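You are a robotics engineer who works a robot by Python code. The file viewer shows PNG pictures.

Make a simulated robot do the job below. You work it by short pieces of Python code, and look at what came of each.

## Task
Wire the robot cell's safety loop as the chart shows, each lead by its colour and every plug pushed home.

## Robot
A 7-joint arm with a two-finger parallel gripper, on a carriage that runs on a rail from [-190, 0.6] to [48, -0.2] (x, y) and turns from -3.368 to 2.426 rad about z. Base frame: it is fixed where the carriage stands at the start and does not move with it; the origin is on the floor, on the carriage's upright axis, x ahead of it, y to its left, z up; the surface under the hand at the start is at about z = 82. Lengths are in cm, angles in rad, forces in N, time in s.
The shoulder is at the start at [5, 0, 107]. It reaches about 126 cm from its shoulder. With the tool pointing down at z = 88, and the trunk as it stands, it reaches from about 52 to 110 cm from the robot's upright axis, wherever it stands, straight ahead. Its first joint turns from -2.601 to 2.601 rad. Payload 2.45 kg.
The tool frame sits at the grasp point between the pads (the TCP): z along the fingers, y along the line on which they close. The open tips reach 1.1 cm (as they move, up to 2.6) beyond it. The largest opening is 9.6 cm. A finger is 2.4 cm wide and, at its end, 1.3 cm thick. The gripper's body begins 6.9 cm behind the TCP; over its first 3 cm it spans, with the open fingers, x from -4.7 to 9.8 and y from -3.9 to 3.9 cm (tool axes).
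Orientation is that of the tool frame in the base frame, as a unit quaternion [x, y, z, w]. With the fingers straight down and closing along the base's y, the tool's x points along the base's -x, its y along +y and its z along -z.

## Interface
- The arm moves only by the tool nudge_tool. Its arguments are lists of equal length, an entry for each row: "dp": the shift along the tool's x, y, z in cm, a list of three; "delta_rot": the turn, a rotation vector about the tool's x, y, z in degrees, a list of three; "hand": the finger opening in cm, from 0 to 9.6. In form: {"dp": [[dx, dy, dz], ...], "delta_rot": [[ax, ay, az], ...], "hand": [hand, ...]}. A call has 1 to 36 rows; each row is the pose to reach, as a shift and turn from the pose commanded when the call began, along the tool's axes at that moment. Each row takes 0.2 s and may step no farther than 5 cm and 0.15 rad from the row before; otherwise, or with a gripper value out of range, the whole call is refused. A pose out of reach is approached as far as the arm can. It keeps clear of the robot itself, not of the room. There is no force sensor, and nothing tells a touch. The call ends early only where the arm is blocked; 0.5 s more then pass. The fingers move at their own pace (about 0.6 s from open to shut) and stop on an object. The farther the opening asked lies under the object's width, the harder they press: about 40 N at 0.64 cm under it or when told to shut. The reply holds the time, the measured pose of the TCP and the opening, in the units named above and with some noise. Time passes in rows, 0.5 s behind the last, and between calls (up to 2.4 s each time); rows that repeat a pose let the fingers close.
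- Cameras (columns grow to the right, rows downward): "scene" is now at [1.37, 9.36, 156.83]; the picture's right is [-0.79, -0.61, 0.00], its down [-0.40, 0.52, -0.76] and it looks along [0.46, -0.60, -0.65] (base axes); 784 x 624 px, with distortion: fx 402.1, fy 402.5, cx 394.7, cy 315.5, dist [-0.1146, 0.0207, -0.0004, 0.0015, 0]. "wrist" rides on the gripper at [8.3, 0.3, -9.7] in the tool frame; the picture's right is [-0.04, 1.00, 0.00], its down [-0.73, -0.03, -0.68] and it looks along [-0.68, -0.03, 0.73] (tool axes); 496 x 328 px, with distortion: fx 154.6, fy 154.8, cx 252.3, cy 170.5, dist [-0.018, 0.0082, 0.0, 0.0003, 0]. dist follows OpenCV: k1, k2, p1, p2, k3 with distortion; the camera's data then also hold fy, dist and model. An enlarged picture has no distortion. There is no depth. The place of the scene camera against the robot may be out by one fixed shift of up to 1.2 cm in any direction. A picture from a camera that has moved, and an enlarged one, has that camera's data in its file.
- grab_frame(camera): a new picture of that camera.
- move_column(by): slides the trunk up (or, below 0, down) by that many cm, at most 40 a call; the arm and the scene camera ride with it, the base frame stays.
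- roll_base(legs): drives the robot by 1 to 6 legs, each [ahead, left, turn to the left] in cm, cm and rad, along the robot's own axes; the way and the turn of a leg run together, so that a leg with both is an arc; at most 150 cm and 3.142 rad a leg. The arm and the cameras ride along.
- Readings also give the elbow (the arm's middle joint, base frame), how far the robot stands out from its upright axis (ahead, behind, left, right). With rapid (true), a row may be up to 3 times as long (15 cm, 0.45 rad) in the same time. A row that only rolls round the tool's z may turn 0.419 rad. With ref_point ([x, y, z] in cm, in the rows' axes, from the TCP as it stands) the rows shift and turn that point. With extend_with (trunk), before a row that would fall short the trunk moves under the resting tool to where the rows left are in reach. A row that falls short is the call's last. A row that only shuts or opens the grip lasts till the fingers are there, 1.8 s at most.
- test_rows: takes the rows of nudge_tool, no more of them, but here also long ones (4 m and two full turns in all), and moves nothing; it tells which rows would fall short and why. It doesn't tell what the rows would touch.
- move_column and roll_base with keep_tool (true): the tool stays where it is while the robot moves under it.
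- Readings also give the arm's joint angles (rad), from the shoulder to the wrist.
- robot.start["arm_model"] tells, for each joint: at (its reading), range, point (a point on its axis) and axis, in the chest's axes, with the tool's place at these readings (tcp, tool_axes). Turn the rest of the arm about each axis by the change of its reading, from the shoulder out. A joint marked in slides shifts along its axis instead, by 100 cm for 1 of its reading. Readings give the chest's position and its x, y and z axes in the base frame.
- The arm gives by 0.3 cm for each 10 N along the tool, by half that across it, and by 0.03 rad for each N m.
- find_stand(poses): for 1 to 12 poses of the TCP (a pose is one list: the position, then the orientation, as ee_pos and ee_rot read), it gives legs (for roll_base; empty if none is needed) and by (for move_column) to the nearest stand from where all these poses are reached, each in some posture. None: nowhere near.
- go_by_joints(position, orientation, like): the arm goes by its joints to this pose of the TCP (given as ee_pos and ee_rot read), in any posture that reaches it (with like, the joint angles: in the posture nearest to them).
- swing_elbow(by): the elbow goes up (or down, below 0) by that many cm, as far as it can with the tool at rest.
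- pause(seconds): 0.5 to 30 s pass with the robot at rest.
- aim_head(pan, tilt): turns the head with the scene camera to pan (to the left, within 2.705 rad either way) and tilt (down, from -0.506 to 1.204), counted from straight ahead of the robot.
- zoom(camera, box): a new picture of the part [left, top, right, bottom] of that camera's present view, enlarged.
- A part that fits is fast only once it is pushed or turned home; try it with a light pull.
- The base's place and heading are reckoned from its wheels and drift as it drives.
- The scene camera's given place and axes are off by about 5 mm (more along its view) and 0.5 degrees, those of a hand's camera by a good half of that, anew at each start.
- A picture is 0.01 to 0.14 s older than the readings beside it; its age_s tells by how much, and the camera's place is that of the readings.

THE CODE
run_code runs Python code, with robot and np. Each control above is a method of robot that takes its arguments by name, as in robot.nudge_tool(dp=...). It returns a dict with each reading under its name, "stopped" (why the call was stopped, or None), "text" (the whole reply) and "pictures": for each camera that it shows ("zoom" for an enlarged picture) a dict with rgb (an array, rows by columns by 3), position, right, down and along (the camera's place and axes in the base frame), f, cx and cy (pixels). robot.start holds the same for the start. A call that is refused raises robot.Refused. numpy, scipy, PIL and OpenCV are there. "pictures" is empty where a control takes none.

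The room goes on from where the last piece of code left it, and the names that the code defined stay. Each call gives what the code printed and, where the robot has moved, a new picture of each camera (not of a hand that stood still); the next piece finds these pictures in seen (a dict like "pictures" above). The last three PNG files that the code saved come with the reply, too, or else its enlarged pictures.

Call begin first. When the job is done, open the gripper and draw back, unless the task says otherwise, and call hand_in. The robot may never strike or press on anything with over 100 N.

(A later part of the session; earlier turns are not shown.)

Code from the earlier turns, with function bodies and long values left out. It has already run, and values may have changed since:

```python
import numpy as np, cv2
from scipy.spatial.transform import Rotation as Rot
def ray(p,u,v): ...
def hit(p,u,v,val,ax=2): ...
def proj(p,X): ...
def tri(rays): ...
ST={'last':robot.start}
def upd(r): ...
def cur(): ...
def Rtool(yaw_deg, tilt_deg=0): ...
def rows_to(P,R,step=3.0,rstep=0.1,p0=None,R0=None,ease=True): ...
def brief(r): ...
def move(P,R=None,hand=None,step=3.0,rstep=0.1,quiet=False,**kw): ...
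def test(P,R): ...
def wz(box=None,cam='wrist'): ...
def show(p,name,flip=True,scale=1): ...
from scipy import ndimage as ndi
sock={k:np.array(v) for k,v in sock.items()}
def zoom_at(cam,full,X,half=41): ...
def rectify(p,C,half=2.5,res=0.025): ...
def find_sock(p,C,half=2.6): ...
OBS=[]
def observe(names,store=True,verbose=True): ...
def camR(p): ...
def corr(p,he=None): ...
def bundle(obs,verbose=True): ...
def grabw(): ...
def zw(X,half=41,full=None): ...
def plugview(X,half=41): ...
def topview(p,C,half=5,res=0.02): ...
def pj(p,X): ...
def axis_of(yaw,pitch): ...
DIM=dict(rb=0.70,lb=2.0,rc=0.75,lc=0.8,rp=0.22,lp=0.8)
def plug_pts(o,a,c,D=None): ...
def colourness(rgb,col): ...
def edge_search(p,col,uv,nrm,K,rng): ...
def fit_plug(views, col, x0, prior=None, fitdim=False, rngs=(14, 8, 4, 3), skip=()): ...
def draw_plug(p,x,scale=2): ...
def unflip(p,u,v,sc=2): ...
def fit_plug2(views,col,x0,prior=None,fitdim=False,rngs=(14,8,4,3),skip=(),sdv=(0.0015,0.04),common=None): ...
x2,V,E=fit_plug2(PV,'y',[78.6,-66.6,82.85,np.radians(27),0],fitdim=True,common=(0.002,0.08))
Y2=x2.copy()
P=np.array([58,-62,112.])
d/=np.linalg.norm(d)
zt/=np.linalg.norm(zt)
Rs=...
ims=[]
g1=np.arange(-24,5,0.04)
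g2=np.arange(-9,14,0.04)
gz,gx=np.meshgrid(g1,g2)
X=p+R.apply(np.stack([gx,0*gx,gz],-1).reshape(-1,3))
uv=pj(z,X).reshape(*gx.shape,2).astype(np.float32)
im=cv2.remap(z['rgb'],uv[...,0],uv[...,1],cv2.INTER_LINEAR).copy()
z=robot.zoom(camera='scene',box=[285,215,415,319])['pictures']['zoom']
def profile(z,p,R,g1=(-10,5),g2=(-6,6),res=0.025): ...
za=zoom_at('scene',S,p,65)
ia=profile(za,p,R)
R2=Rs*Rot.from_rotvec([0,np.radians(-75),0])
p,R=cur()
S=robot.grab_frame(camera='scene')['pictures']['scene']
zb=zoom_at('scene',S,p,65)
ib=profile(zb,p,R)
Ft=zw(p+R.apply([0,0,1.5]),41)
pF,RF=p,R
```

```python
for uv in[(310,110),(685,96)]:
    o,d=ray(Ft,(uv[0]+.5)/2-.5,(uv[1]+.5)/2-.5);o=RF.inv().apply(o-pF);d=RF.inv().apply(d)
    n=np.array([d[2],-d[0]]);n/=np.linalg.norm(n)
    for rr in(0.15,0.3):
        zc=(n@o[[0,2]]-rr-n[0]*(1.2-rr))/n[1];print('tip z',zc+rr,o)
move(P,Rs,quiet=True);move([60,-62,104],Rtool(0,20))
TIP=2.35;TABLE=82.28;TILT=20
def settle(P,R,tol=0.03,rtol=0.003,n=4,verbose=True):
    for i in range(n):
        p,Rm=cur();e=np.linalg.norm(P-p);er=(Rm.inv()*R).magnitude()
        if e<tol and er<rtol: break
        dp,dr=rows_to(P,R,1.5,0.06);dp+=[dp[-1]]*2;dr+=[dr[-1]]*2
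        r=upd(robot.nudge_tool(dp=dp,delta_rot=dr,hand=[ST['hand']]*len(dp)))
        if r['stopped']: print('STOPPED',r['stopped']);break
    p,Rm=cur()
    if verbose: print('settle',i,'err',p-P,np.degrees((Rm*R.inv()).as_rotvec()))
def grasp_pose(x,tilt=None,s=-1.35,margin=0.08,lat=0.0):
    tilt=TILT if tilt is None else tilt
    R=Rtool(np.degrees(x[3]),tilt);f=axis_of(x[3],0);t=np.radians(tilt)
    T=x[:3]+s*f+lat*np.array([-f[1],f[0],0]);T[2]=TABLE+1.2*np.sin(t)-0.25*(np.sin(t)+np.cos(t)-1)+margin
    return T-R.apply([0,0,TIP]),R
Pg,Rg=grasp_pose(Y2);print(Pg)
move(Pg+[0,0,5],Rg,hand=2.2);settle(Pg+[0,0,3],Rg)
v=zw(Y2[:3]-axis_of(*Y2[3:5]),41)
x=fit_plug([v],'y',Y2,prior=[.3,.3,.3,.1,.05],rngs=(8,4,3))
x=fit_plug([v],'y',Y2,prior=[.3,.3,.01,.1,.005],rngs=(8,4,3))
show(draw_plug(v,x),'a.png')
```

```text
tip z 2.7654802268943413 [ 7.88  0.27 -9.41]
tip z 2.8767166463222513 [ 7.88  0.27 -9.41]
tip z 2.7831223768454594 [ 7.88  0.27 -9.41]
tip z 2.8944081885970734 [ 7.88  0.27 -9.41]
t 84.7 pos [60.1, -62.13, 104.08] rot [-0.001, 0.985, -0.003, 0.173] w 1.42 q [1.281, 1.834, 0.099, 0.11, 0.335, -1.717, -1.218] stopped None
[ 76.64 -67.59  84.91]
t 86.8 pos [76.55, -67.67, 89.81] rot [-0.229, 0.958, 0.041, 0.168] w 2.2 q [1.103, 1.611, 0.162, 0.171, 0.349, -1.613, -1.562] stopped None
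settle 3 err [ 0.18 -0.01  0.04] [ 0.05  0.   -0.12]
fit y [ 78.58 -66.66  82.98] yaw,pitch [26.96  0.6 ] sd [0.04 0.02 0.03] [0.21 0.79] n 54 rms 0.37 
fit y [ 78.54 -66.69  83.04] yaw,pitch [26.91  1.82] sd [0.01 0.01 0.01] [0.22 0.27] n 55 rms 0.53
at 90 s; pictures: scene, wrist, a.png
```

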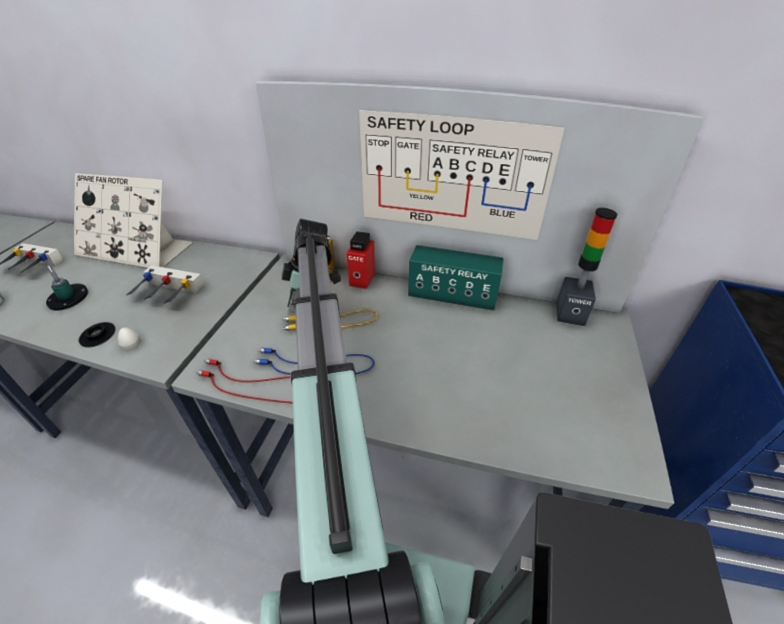

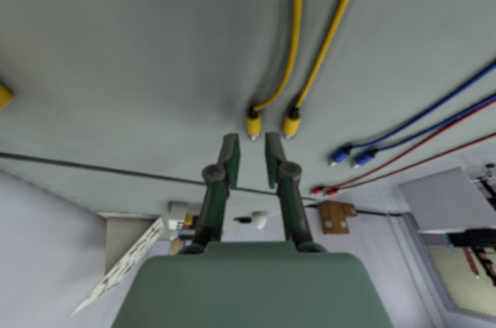

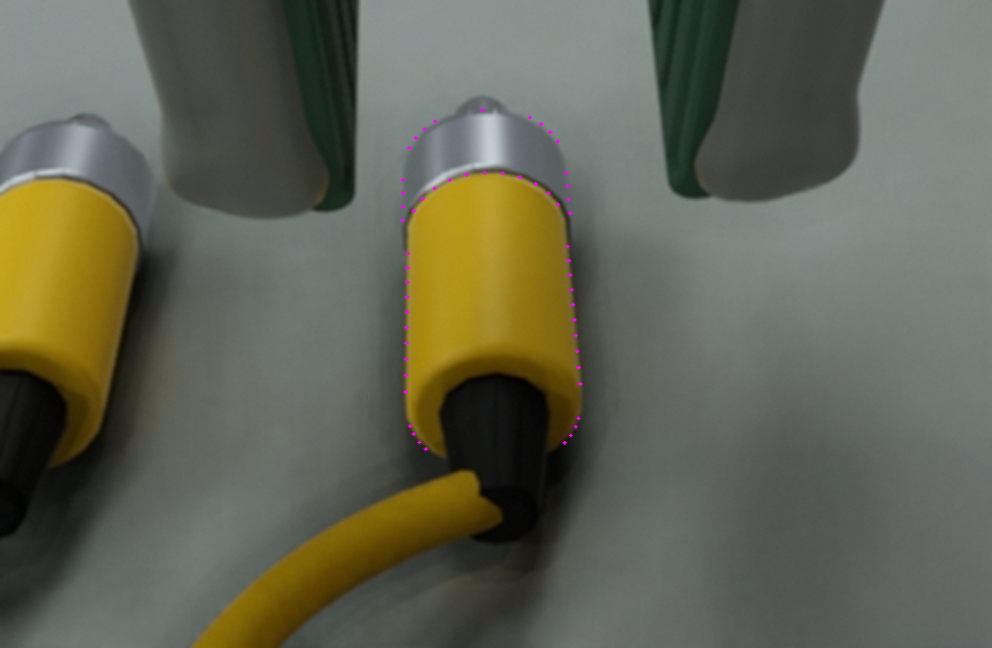

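```python
TIP=2.6
def step(d,rv=(0,0,0),n=1,hold=2,hand=None):
    if hand is not None: ST['hand']=hand
    p,R=cur();d=R.inv().apply(np.array(d,float));rv=R.inv().apply(np.array(rv,float))
    dp=[list(map(float,d*(k+1)/n)) for k in range(n)];dr=[list(map(float,rv*(k+1)/n)) for k in range(n)]
    dp+=[dp[-1]]*hold;dr+=[dr[-1]]*hold
    r=upd(robot.nudge_tool(dp=dp,delta_rot=dr,hand=[ST['hand']]*len(dp)))
    if r['stopped']: print('STOPPED',r['stopped'])
    return r
import io,contextlib
def quiet(f,*a,**k):
    with contextlib.redirect_stdout(io.StringIO()): return f(*a,**k)
xr=x.copy()
for d in [(0,0,0),(0,0,0),(-.1,0,0),(-.1,0,0),(-.1,0,0),(-.1,0,0),(.1,0,0),(.1,0,0),(.1,0,0),(0,0,.1),(0,0,.1),(0,0,-.1),(0,0,-.1),(0,.1,0),(0,.1,0),(0,-.1,0),(0,-.1,0)]:
    r=step(d);v=zw(Y2[:3]-axis_of(*Y2[3:5]),41)
    x=quiet(fit_plug,[v],'y',xr,prior=[.3,.3,.01,.1,.005],rngs=(8,3))
    print(d,cur()[0],r['ee_rot'],r['joint angles'],'vis',x[:3])
```

```text
(0, 0, 0) [ 76.81 -67.59  87.96] [-0.23, 0.958, 0.04, 0.169] [1.101, 1.587, 0.162, 0.171, 0.349, -1.588, -1.569] vis [ 78.53 -66.69  83.03]
(0, 0, 0) [ 76.81 -67.59  87.96] [-0.23, 0.958, 0.04, 0.169] [1.101, 1.587, 0.162, 0.171, 0.349, -1.588, -1.569] vis [ 78.53 -66.68  83.03]
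(-0.1, 0, 0) [ 76.59 -67.64  87.84] [-0.23, 0.958, 0.04, 0.169] [1.103, 1.587, 0.162, 0.171, 0.349, -1.588, -1.569] vis [ 78.44 -66.73  83.03]
(-0.1, 0, 0) [ 76.57 -67.72  87.78] [-0.23, 0.958, 0.04, 0.169] [1.103, 1.587, 0.162, 0.171, 0.349, -1.588, -1.571] vis [ 78.32 -66.81  83.03]
(-0.1, 0, 0) [ 76.43 -67.57  87.97] [-0.23, 0.958, 0.04, 0.169] [1.105, 1.587, 0.161, 0.171, 0.349, -1.588, -1.573] vis [ 78.45 -66.6   83.04]
(-0.1, 0, 0) [ 76.43 -67.58  87.97] [-0.23, 0.958, 0.04, 0.169] [1.105, 1.587, 0.161, 0.171, 0.349, -1.588, -1.573] vis [ 78.45 -66.6   83.04]
(0.1, 0, 0) [ 76.43 -67.58  87.97] [-0.23, 0.958, 0.04, 0.169] [1.105, 1.587, 0.161, 0.171, 0.349, -1.588, -1.573] vis [ 78.45 -66.6   83.04]
(0.1, 0, 0) [ 76.59 -67.64  87.87] [-0.23, 0.958, 0.041, 0.169] [1.103, 1.587, 0.162, 0.171, 0.349, -1.588, -1.571] vis [ 78.48 -66.64  83.03]
(0.1, 0, 0) [ 76.73 -67.57  87.89] [-0.23, 0.958, 0.04, 0.169] [1.101, 1.587, 0.162, 0.171, 0.349, -1.588, -1.569] vis [ 78.49 -66.65  83.03]
(0, 0, 0.1) [ 76.72 -67.57  87.89] [-0.23, 0.958, 0.04, 0.169] [1.103, 1.587, 0.162, 0.171, 0.349, -1.588, -1.569] vis [ 78.49 -66.65  83.03]
(0, 0, 0.1) [ 76.56 -67.66  88.13] [-0.23, 0.958, 0.04, 0.169] [1.103, 1.588, 0.162, 0.171, 0.349, -1.588, -1.569] vis [ 78.32 -66.71  83.03]
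(0, 0, -0.1) [ 76.5  -67.75  88.02] [-0.23, 0.958, 0.04, 0.169] [1.103, 1.588, 0.162, 0.171, 0.349, -1.59, -1.569] vis [ 78.38 -66.66  83.03]
(0, 0, -0.1) [ 76.64 -67.7   87.97] [-0.23, 0.958, 0.04, 0.169] [1.103, 1.587, 0.162, 0.171, 0.349, -1.588, -1.571] vis [ 78.4  -66.59  83.04]
(0, 0.1, 0) [ 76.72 -67.61  88.01] [-0.23, 0.958, 0.04, 0.169] [1.101, 1.588, 0.162, 0.171, 0.349, -1.588, -1.569] vis [ 78.28 -66.72  83.04]
(0, 0.1, 0) [ 76.83 -67.47  87.97] [-0.23, 0.958, 0.04, 0.169] [1.101, 1.588, 0.161, 0.171, 0.349, -1.588, -1.567] vis [ 78.36 -66.74  83.03]
(0, -0.1, 0) [ 76.74 -67.59  87.94] [-0.23, 0.958, 0.041, 0.169] [1.101, 1.588, 0.162, 0.171, 0.349, -1.588, -1.569] vis [ 78.44 -66.55  83.04]
(0, -0.1, 0) [ 76.68 -67.71  87.94] [-0.23, 0.958, 0.04, 0.169] [1.101, 1.588, 0.162, 0.171, 0.349, -1.588, -1.569] vis [ 78.31 -66.68  83.03]
at 102 s; pictures: scene, wrist, 278_zoom.png, 281_zoom.png, 284_zoom.png
```

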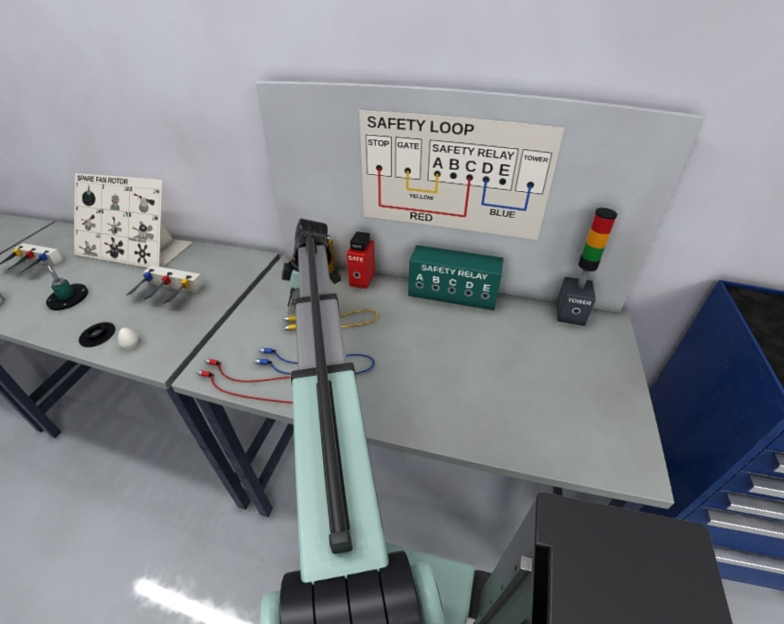

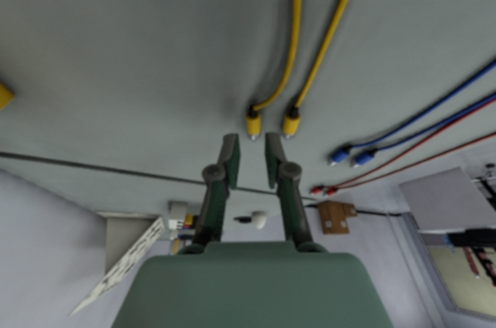

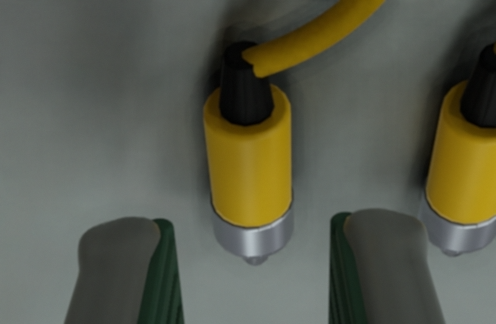

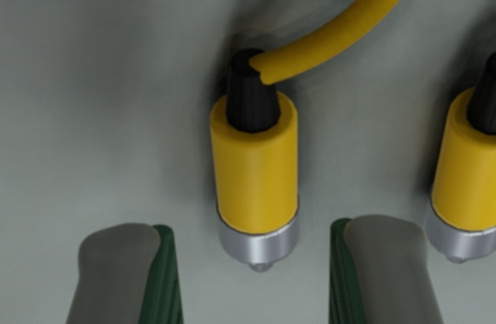

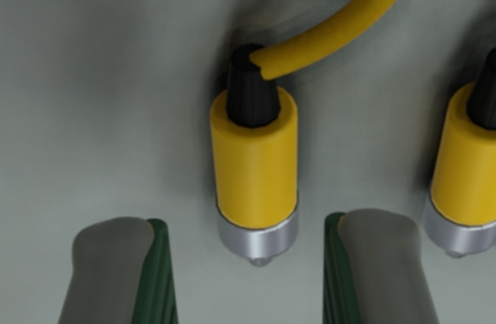

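```python
def goto_rel(P,R,n=None,hold=2,hand=None):
    p,Rm=cur();rv=np.degrees((R*Rm.inv()).as_rotvec())
    n=n or int(max(1,np.ceil(np.linalg.norm(P-p)/0.8),np.ceil(np.linalg.norm(rv)/3)))
    return step(P-p,rv,n,hold,hand)
def look_plug(col,x0,prior=(.3,.3,.05,.1,.01),rngs=(8,4,3),skip=()):
    v=zw(x0[:3]-axis_of(*x0[3:5])*0.8,41)
    x=fit_plug([v],col,x0,prior=list(prior),rngs=rngs,skip=skip);return x,v
def in_tool(x):
    p,R=cur();return R.inv().apply(x[:3]-p),R.inv().apply(axis_of(*x[3:5]))
x,v=look_plug('y',xr)
Pg,Rg=grasp_pose(x,s=-1.45)
goto_rel(Pg+[0,0,0.6],Rg);brief(ST['last'])
x,v=look_plug('y',x);show(draw_plug(v,x),'a.png');print(in_tool(x))
```

```text
fit y [ 78.41 -66.63  82.9 ] yaw,pitch [27.27  1.24] sd [0.03 0.01 0.03] [0.21 0.47] n 54 rms 0.40 
t 103.3 pos [76.28, -67.75, 85.74] rot [-0.234, 0.957, 0.041, 0.165] w 2.2 q [1.105, 1.56, 0.162, 0.171, 0.34, -1.567, -1.588] stopped None
fit y [ 78.76 -66.42  82.9 ] yaw,pitch [30.26  1.04] sd [0.03 0.02 0.02] [0.2  0.44] n 54 rms 0.38 
(array([-1.7 ,  0.03,  3.62]), array([-0.95,  0.05,  0.32]))
at 104 s; pictures: scene, wrist, a.png
```

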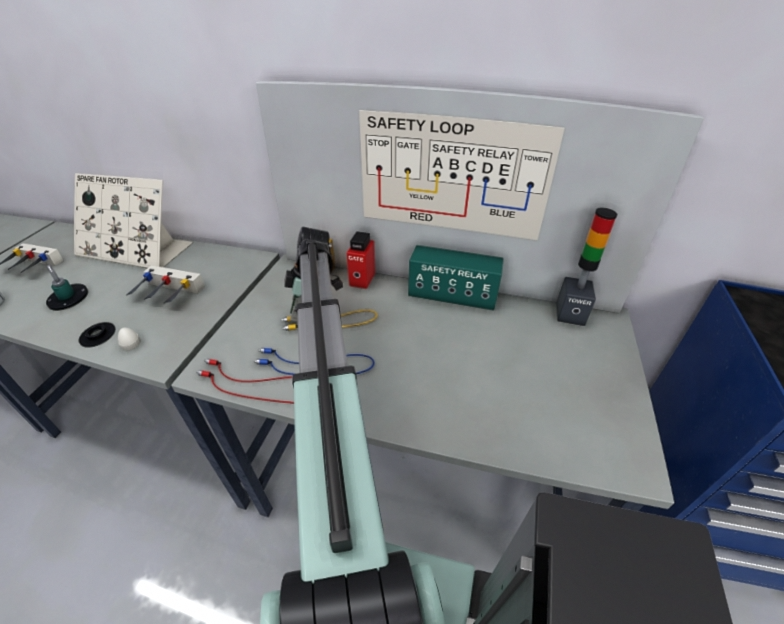

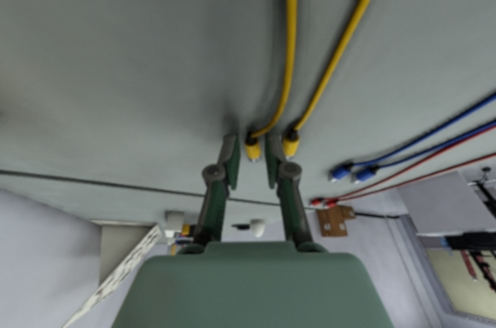

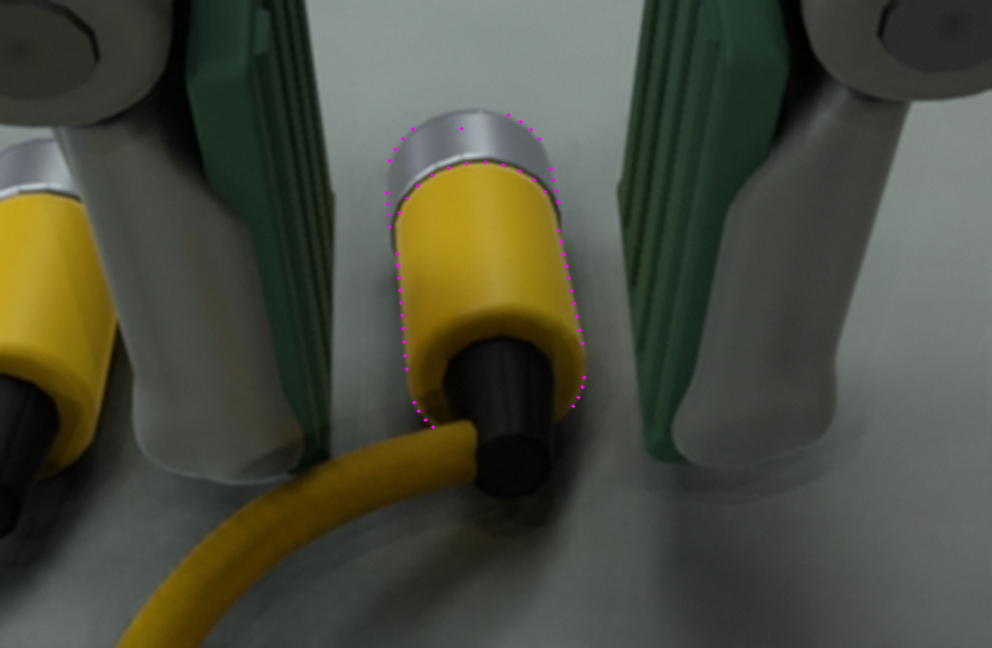

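```python
TABLE=82.22
Pg,Rg=grasp_pose(x,s=-1.42)
p,R=cur();print(Pg-p)
goto_rel(np.r_[Pg[:2],p[2]],Rg,hold=0);goto_rel(Pg,Rg);brief(ST['last'])
x,v=look_plug('y',x);show(draw_plug(v,x),'a.png');print(in_tool(x))
```

```text
[ 0.49  0.17 -0.66]
t 105.7 pos [76.8, -67.75, 85.26] rot [-0.259, 0.95, 0.046, 0.167] w 2.2 q [1.101, 1.553, 0.164, 0.175, 0.349, -1.578, -1.639] stopped None
fit y [ 79.01 -66.58  82.91] yaw,pitch [30.81  1.  ] sd [0.08 0.04 0.05] [0.48 0.55] n 12 rms 0.84 
(array([-1.54, -0.12,  3.06]), array([-0.95,  0.01,  0.32]))
at 106 s; pictures: scene, wrist, a.png
```

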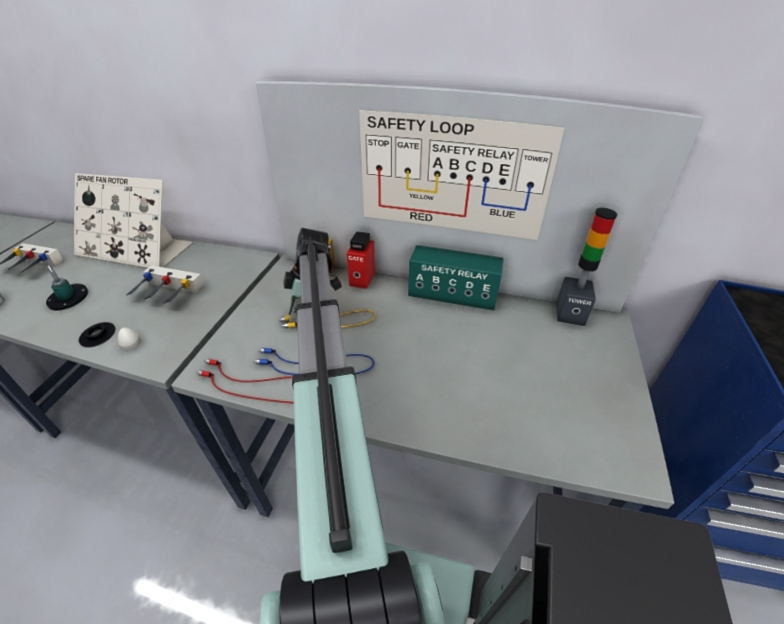

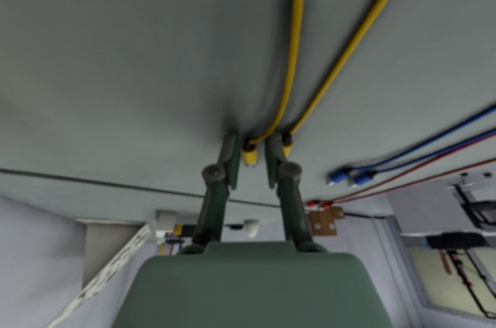

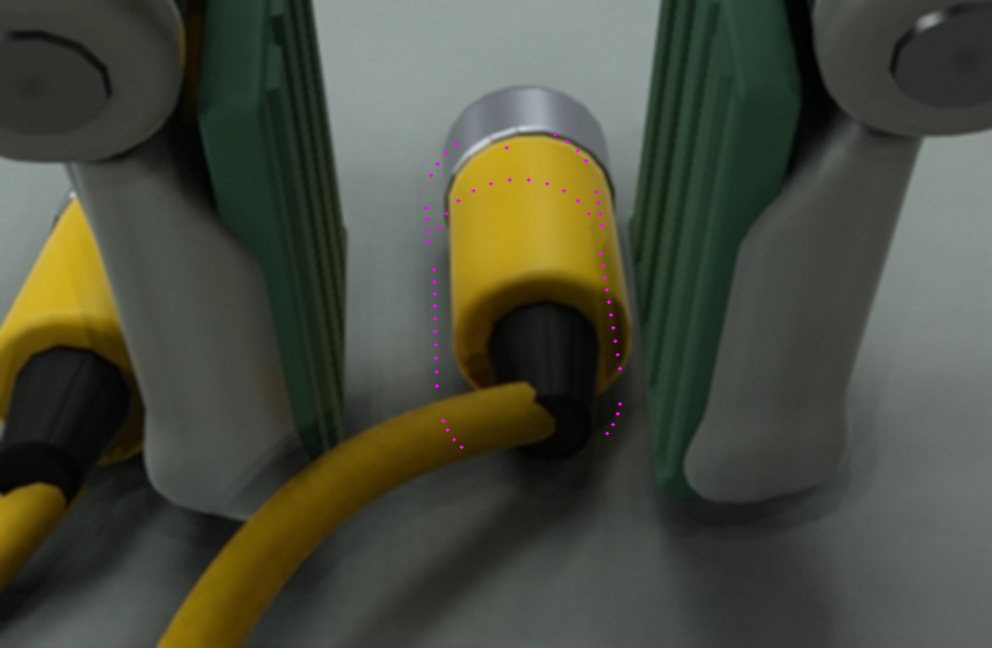

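```python
def look_plug(col,x0,prior=(.3,.3,.05,.1,.01),rngs=(8,4,3),skip=(),search=0.8):
    v=zw(x0[:3]-axis_of(*x0[3:5])*0.8,41);x0=np.array(x0,float)
    if search:
        cc=cv2.GaussianBlur(colourness(v['rgb'],col),(0,0),1.5);best=(-1e9,x0)
        for dy in np.radians([-12,-6,0,6,12]):
            a=axis_of(x0[3]+dy,x0[4]);P,T,K=plug_pts(x0[:3],a,v['position']);m=np.isin(K,['bs','j','br']);P=P[m];T=T[m]
            uv=pj(v,P);tg=pj(v,P+0.01*T)-uv;n=np.stack([tg[:,1],-tg[:,0]],1);n/=np.linalg.norm(n,axis=1)[:,None];n*=np.sign(((uv-pj(v,x0[:3]-a)[0])*n).sum(1))[:,None]
            for dx in np.arange(-search,search+.01,0.06):
                for dyy in np.arange(-search,search+.01,0.06):
                    uv=pj(v,P+[dx,dyy,0]);i=uv-3*n;o=uv+3*n
                    sc=np.clip(ndi.map_coordinates(cc,[i[:,1],i[:,0]],order=1,mode='nearest')-ndi.map_coordinates(cc,[o[:,1],o[:,0]],order=1,mode='nearest'),-20,40).mean()
                    if sc>best[0]: best=(sc,x0+[dx,dyy,0,dy,0])
        x0=best[1]
    x=fit_plug([v],col,x0,prior=list(prior),rngs=rngs,skip=skip);return x,v
x,v=look_plug('y',x);print(in_tool(x))
upd(robot.pause(seconds=2))
x,v=look_plug('y',x);show(draw_plug(v,x),'a.png');print(in_tool(x))
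S=robot.grab_frame(camera='scene')['pictures']['scene'];z=zoom_at('scene',S,[70,-67,83],65);show(z,'b.png',False)
```

```text
fit y [ 79.61 -66.36  83.  ] yaw,pitch [33.52  0.86] sd [0.03 0.02 0.02] [0.22 0.43] n 54 rms 0.45 
(array([-2.17, -0.23,  3.19]), array([-0.94,  0.05,  0.33]))
fit y [ 79.56 -66.39  83.03] yaw,pitch [33.07  0.73] sd [0.03 0.02 0.02] [0.22 0.43] n 54 rms 0.44 
(array([-2.11, -0.23,  3.15]), array([-0.94,  0.04,  0.33]))
at 110 s; pictures: scene, wrist, a.png, b.png
```

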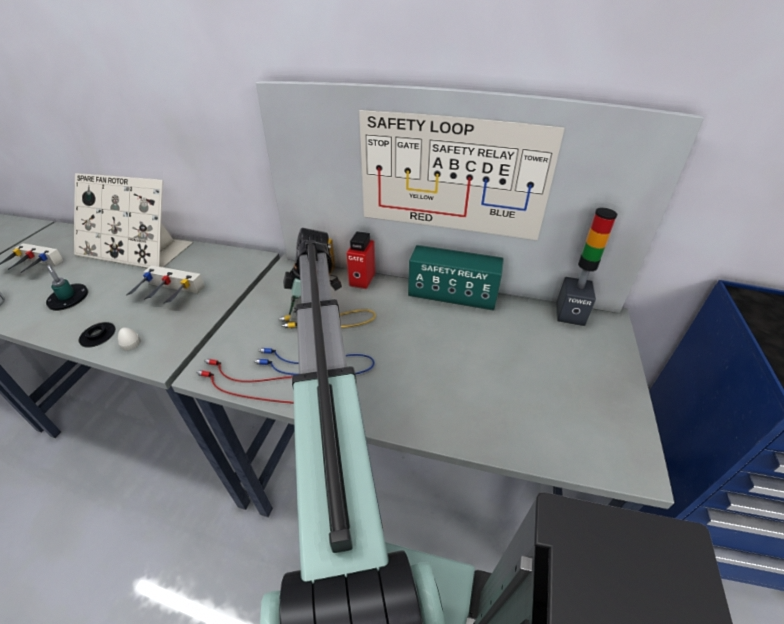

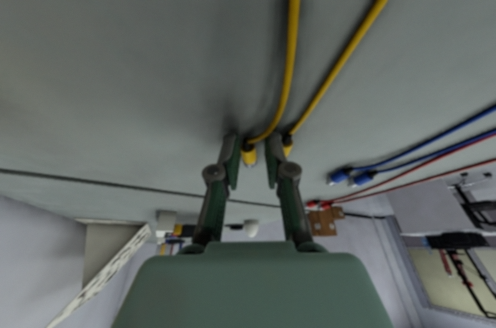

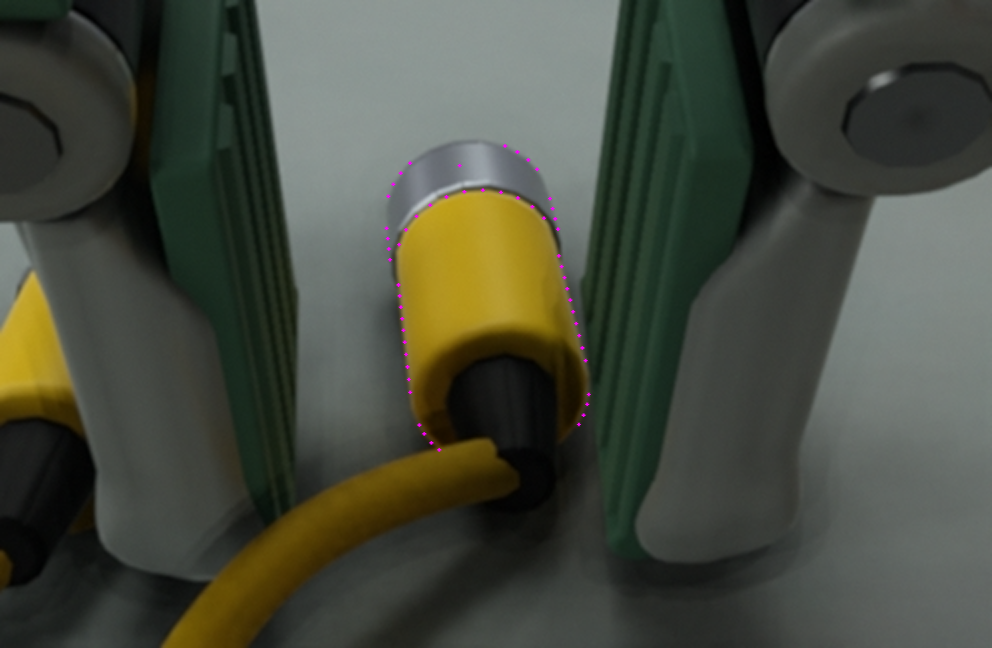

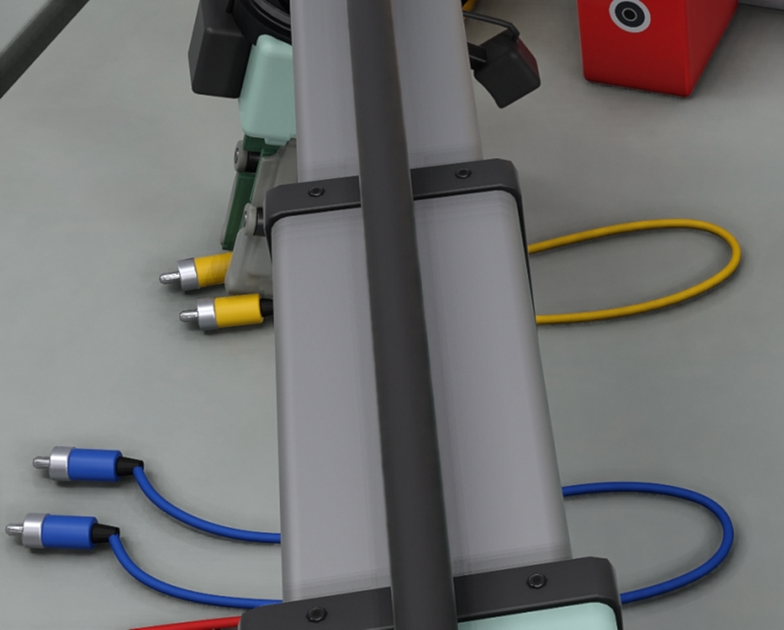

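```python
Pg,Rg=grasp_pose(x,s=-1.42)
p,R=cur();print(Pg-p)
step([0,0,0.15],hold=0)
p,R=cur();goto_rel(np.r_[Pg[:2],p[2]],Rg,n=3);brief(ST['last'])
x,v=look_plug('y',x);show(draw_plug(v,x),'a.png');print(in_tool(x))
```

```text
[ 0.82  0.09 -0.19]
t 111.3 pos [77.54, -67.67, 85.27] rot [-0.28, 0.944, 0.05, 0.169] w 2.2 q [1.093, 1.553, 0.168, 0.176, 0.353, -1.59, -1.674] stopped None
fit y [ 79.62 -66.62  82.92] yaw,pitch [32.18  0.46] sd [0.03 0.02 0.02] [0.19 0.43] n 55 rms 0.44 
(array([-1.35, -0.25,  3.01]), array([-0.94, -0.02,  0.34]))
at 111 s; pictures: scene, wrist, a.png
```

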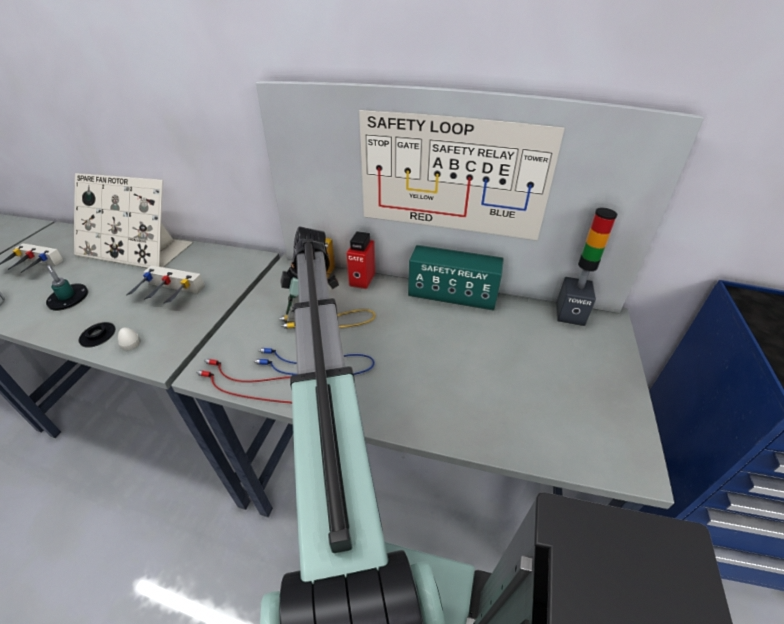

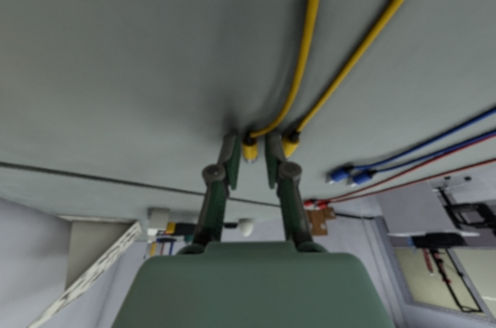

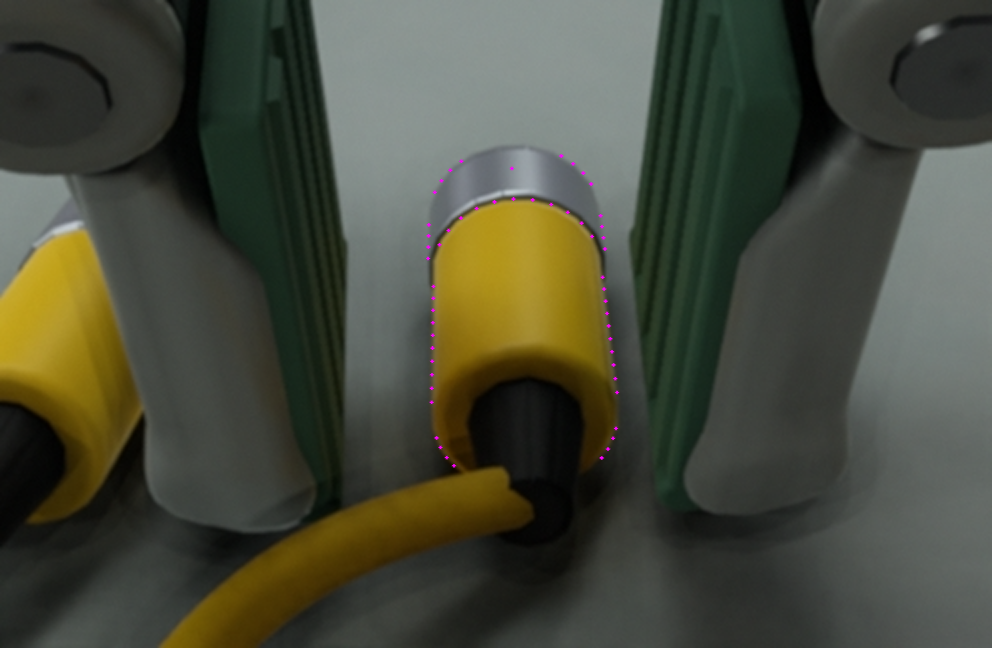

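```python
p,R=cur();step(R.apply([0,-0.12,0]),hold=0)
for i in range(4):
    step([0,0,-0.1],hold=2);x,v=quiet(look_plug,'y',x,prior=(.3,.3,.3,.1,.01),search=0.2);p,R=cur();print(p,x[:3]-p,in_tool(x),ST['last']['joint angles'])
show(draw_plug(v,x),'a.png')
```

```text
[ 77.63 -67.51  85.22] [ 2.05  0.99 -2.31] (array([-1.32, -0.29,  2.95]), array([-0.94, -0.01,  0.34])) [1.093, 1.552, 0.168, 0.178, 0.353, -1.588, -1.674]
[ 77.63 -67.51  85.22] [ 2.05  0.98 -2.31] (array([-1.32, -0.29,  2.95]), array([-0.94, -0.01,  0.34])) [1.093, 1.552, 0.168, 0.178, 0.353, -1.588, -1.674]
[ 77.66 -67.6   85.18] [ 2.03  1.1  -2.25] (array([-1.38, -0.18,  2.91]), array([-0.94, -0.01,  0.34])) [1.093, 1.552, 0.169, 0.178, 0.353, -1.587, -1.674]
[ 77.58 -67.7   85.01] [ 2.1   1.01 -2.16] (array([-1.42, -0.3 ,  2.83]), array([-0.94, -0.02,  0.34])) [1.094, 1.55, 0.168, 0.178, 0.353, -1.587, -1.676]
at 114 s; pictures: scene, wrist, a.png
```

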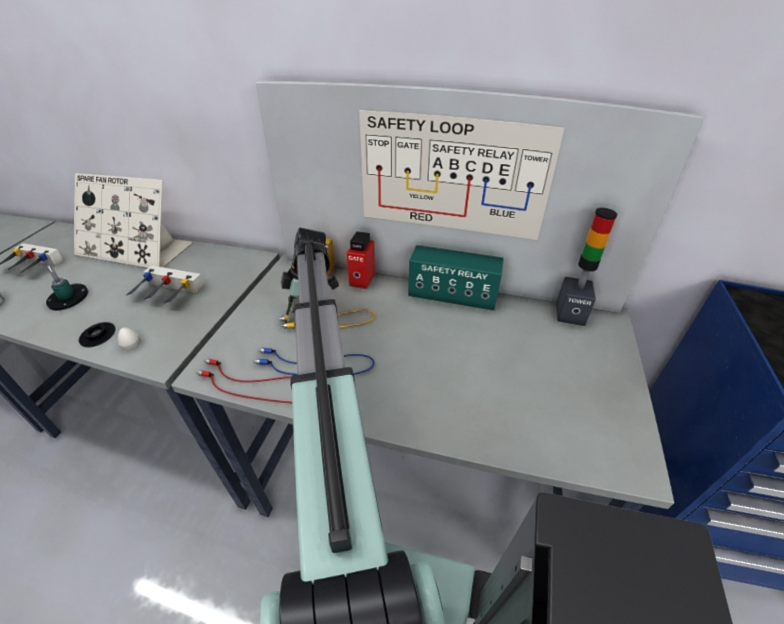

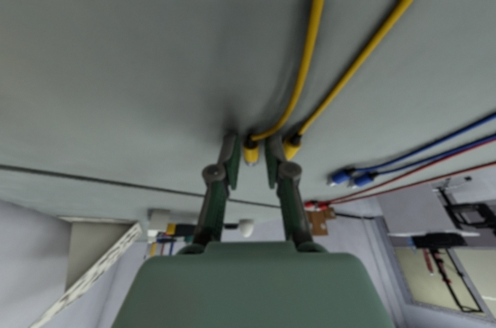

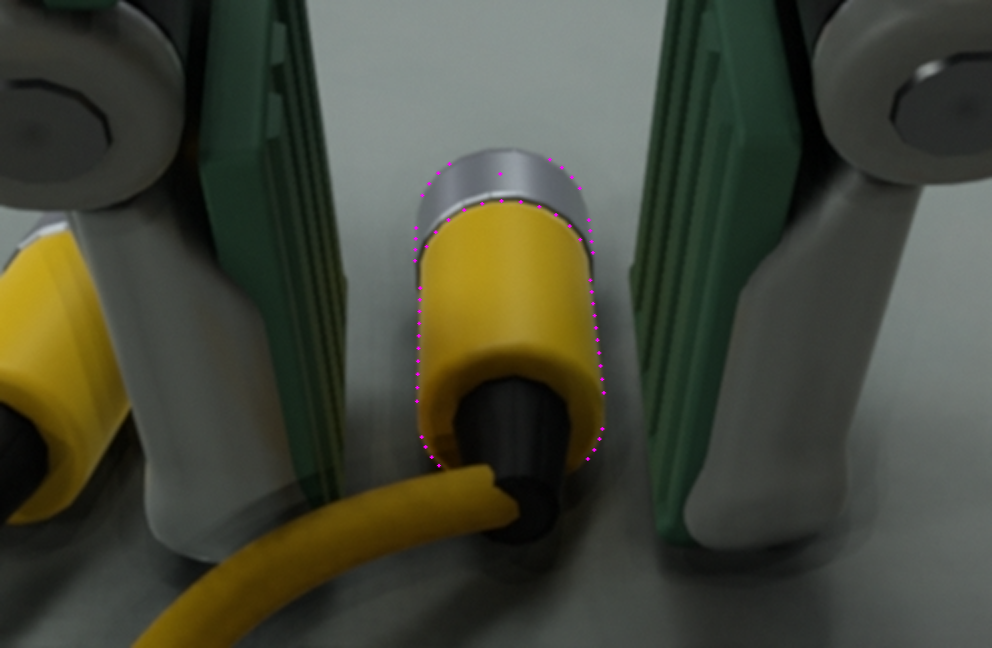

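```python
ts=[];rs=[];kk=set()
for o in OBS:
    if o['k'] in kk: continue
    kk.add(o['k']);p,R=o['ee'];q=corr(o['z']);ts.append(R.inv().apply(q['position']-p));rs.append((R.inv()*Rot.from_matrix(camR(q))).as_quat())
ts=np.array(ts);print(ts)
TC=np.median(ts,0);RC=Rot.from_quat(rs).mean();print(TC,np.degrees([(Rot.from_quat(q)*RC.inv()).magnitude() for q in rs]))
def toolpose(v):
    R=Rot.from_matrix(camR(v))*RC.inv();return v['position']-R.apply(TC),R
def in_tool(x,v):
    p,R=toolpose(v);return R.inv().apply(x[:3]-p),R.inv().apply(axis_of(*x[3:5]))
print(in_tool(x,v),toolpose(v)[0],cur()[0])
for h in(1.7,1.2,0.6): r=step([0,0,0],hold=1,hand=h)
r=step([0,0,0],hold=2);brief(r)
x,v=look_plug('y',x,prior=(.3,.3,.3,.1,.05),search=0.3);print(in_tool(x,v));show(draw_plug(v,x),'a.png')
```

```text
[[ 7.7   0.35 -9.32]
 [ 7.79  0.34 -9.31]
 [ 7.75  0.31 -9.38]
 [ 7.63  0.34 -9.32]
 [ 7.74  0.35 -9.44]
 [ 7.72  0.48 -9.35]
 [ 7.75  0.28 -9.4 ]
 [ 7.67  0.33 -9.49]
 [ 7.73  0.31 -9.53]
 [ 7.67  0.32 -9.26]
 [ 7.72  0.38 -9.44]
 [ 7.65  0.28 -9.43]
 [ 7.66  0.46 -9.4 ]
 [ 7.74  0.3  -9.42]
 [ 7.74  0.29 -9.34]
 [ 7.69  0.35 -9.38]]
[ 7.72  0.34 -9.39] [0.22 0.14 0.07 0.14 0.14 0.12 0.07 0.18 0.2  0.07 0.16 0.12 0.16 0.02 0.17 0.19]
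(array([-1.54, -0.09,  2.67]), array([-0.94, -0.02,  0.34])) [ 77.65 -67.91  84.83] [ 77.58 -67.7   85.01]
t 117.9 pos [77.59, -67.71, 85.01] rot [-0.28, 0.944, 0.05, 0.169] w 1.4 q [1.093, 1.55, 0.168, 0.178, 0.353, -1.587, -1.676] stopped None
fit y [ 79.45 -66.49  82.87] yaw,pitch [38.36  1.52] sd [0.05 0.03 0.03] [0.27 0.76] n 52 rms 0.76 
(array([-1.47,  0.21,  2.63]), array([-0.94,  0.09,  0.32]))
at 118 s; pictures: scene, wrist, a.png
```

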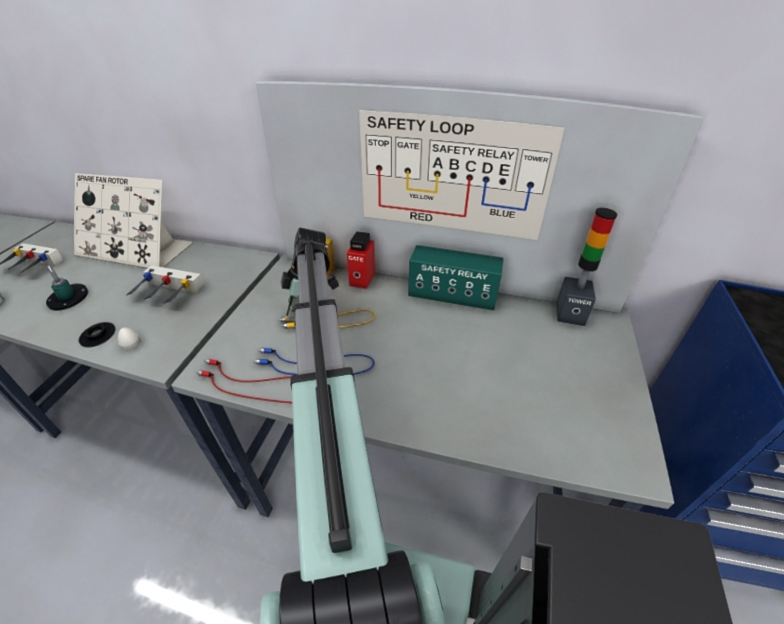

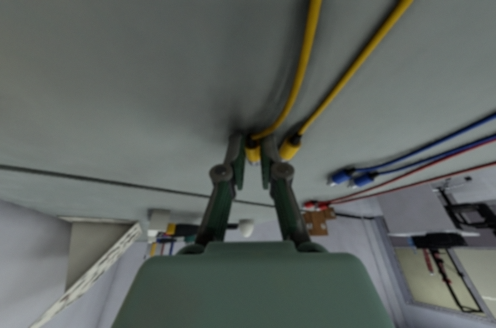

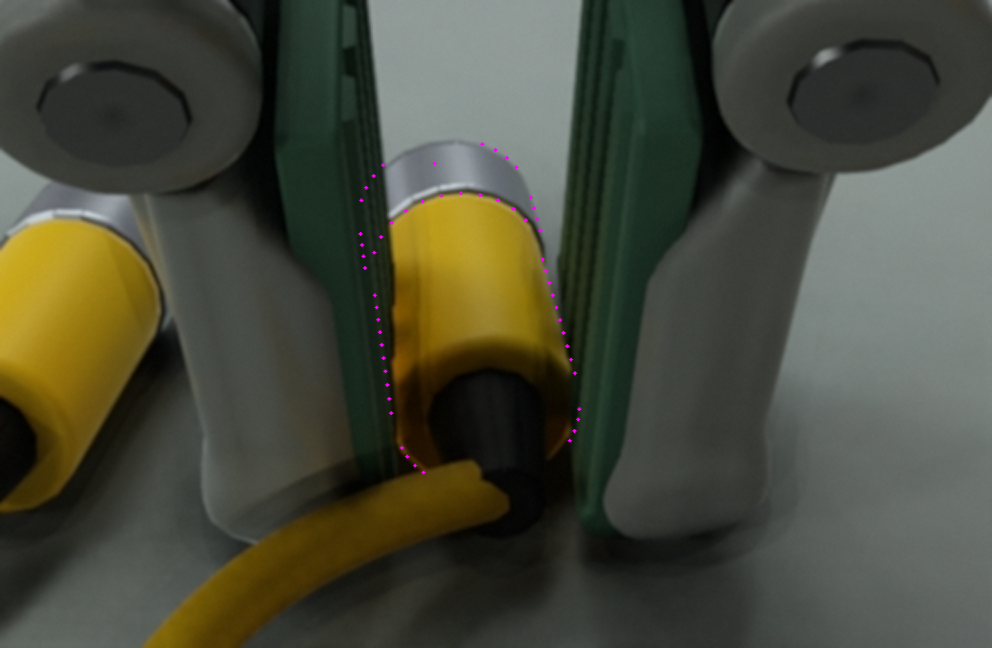

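```python
TIP=2.45
def grasp_delta(x,v,tilt=5,s=-1.38,margin=0.04,lat=0.0):
    # shift and turn from the pose at which picture v was taken; table = plug axis - 0.72
    R=Rtool(np.degrees(x[3]),tilt);f=axis_of(x[3],0);t=np.radians(tilt)
    T=x[:3]+s*f+lat*np.array([-f[1],f[0],0]);T[2]=x[2]-0.72+1.27*np.sin(t)-0.25*(np.sin(t)+np.cos(t)-1)+margin
    p,Rm=toolpose(v)
    return T-R.apply([0,0,TIP])-p,np.degrees((R*Rm.inv()).as_rotvec())
def stepn(d,rv=(0,0,0),hold=2,hand=None,st=0.8):
    n=int(max(1,np.ceil(np.linalg.norm(d)/st),np.ceil(np.linalg.norm(rv)/4)))
    return step(d,rv,n,hold,hand)
step([0,0,0],hold=3,hand=2.1)
stepn([0,0,1.8])
x,v=look_plug('y',x,prior=(.3,.3,.1,.1,.02),search=0.5)
d,rv=grasp_delta(x,v);print(d,rv)
stepn(d+[0,0,1.7],rv)
x,v=look_plug('y',x,prior=(.3,.3,.1,.1,.02),search=0.5);print(in_tool(x,v));show(draw_plug(v,x),'a.png')
```

```text
fit y [ 79.78 -66.5   82.95] yaw,pitch [33.32  1.01] sd [0.03 0.02 0.03] [0.21 0.63] n 55 rms 0.40 
[ 0.9   0.37 -2.01] [-8.33 12.79  0.32]
fit y [ 79.87 -66.57  82.97] yaw,pitch [33.49  0.04] sd [0.02 0.01 0.03] [0.24 0.74] n 51 rms 0.35 
(array([-1.28, -0.07,  3.61]), array([-1.  , -0.  ,  0.09]))
at 122 s; pictures: scene, wrist, a.png
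```

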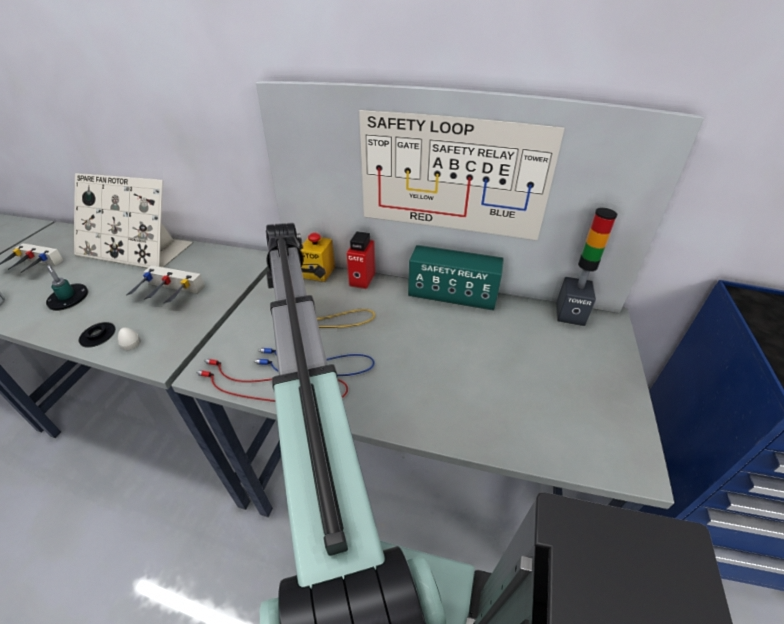

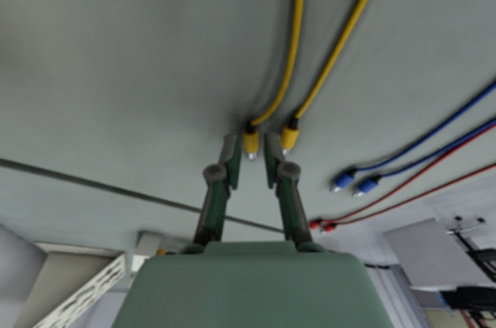

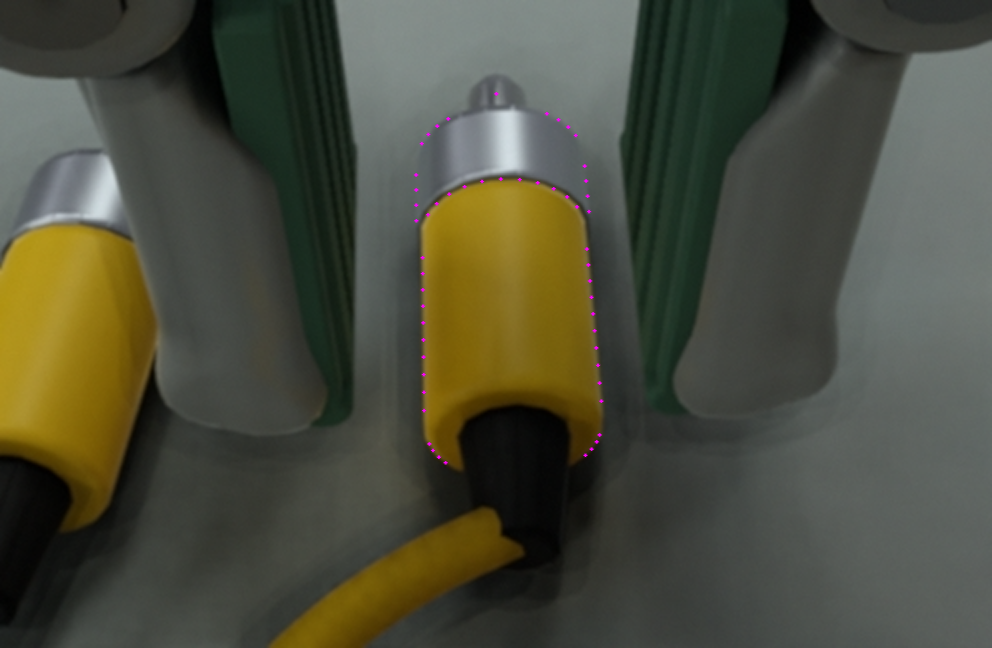

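```python
d,rv=grasp_delta(x,v,lat=-0.12);print(d,rv)
stepn(d,rv,st=0.5)
x,v=look_plug('y',x,prior=(.3,.3,.1,.1,.02),search=0.5);print(in_tool(x,v));show(draw_plug(v,x),'a.png');brief(ST['last'])
```

```text
[ 0.11 -0.16 -1.63] [ 0.    0.24 -0.07]
fit y [ 79.9  -66.68  83.01] yaw,pitch [33.35 -0.14] sd [0.02 0.01 0.02] [0.2  0.67] n 53 rms 0.37 
(array([-1.38,  0.18,  1.93]), array([-1.  , -0.  ,  0.08]))
t 123.1 pos [78.69, -67.38, 84.87] rot [-0.288, 0.957, 0.013, 0.04] w 2.07 q [1.009, 1.564, 0.169, 0.178, 0.084, -1.567, -1.597] stopped None
at 123 s; pictures: scene, wrist, a.png
```

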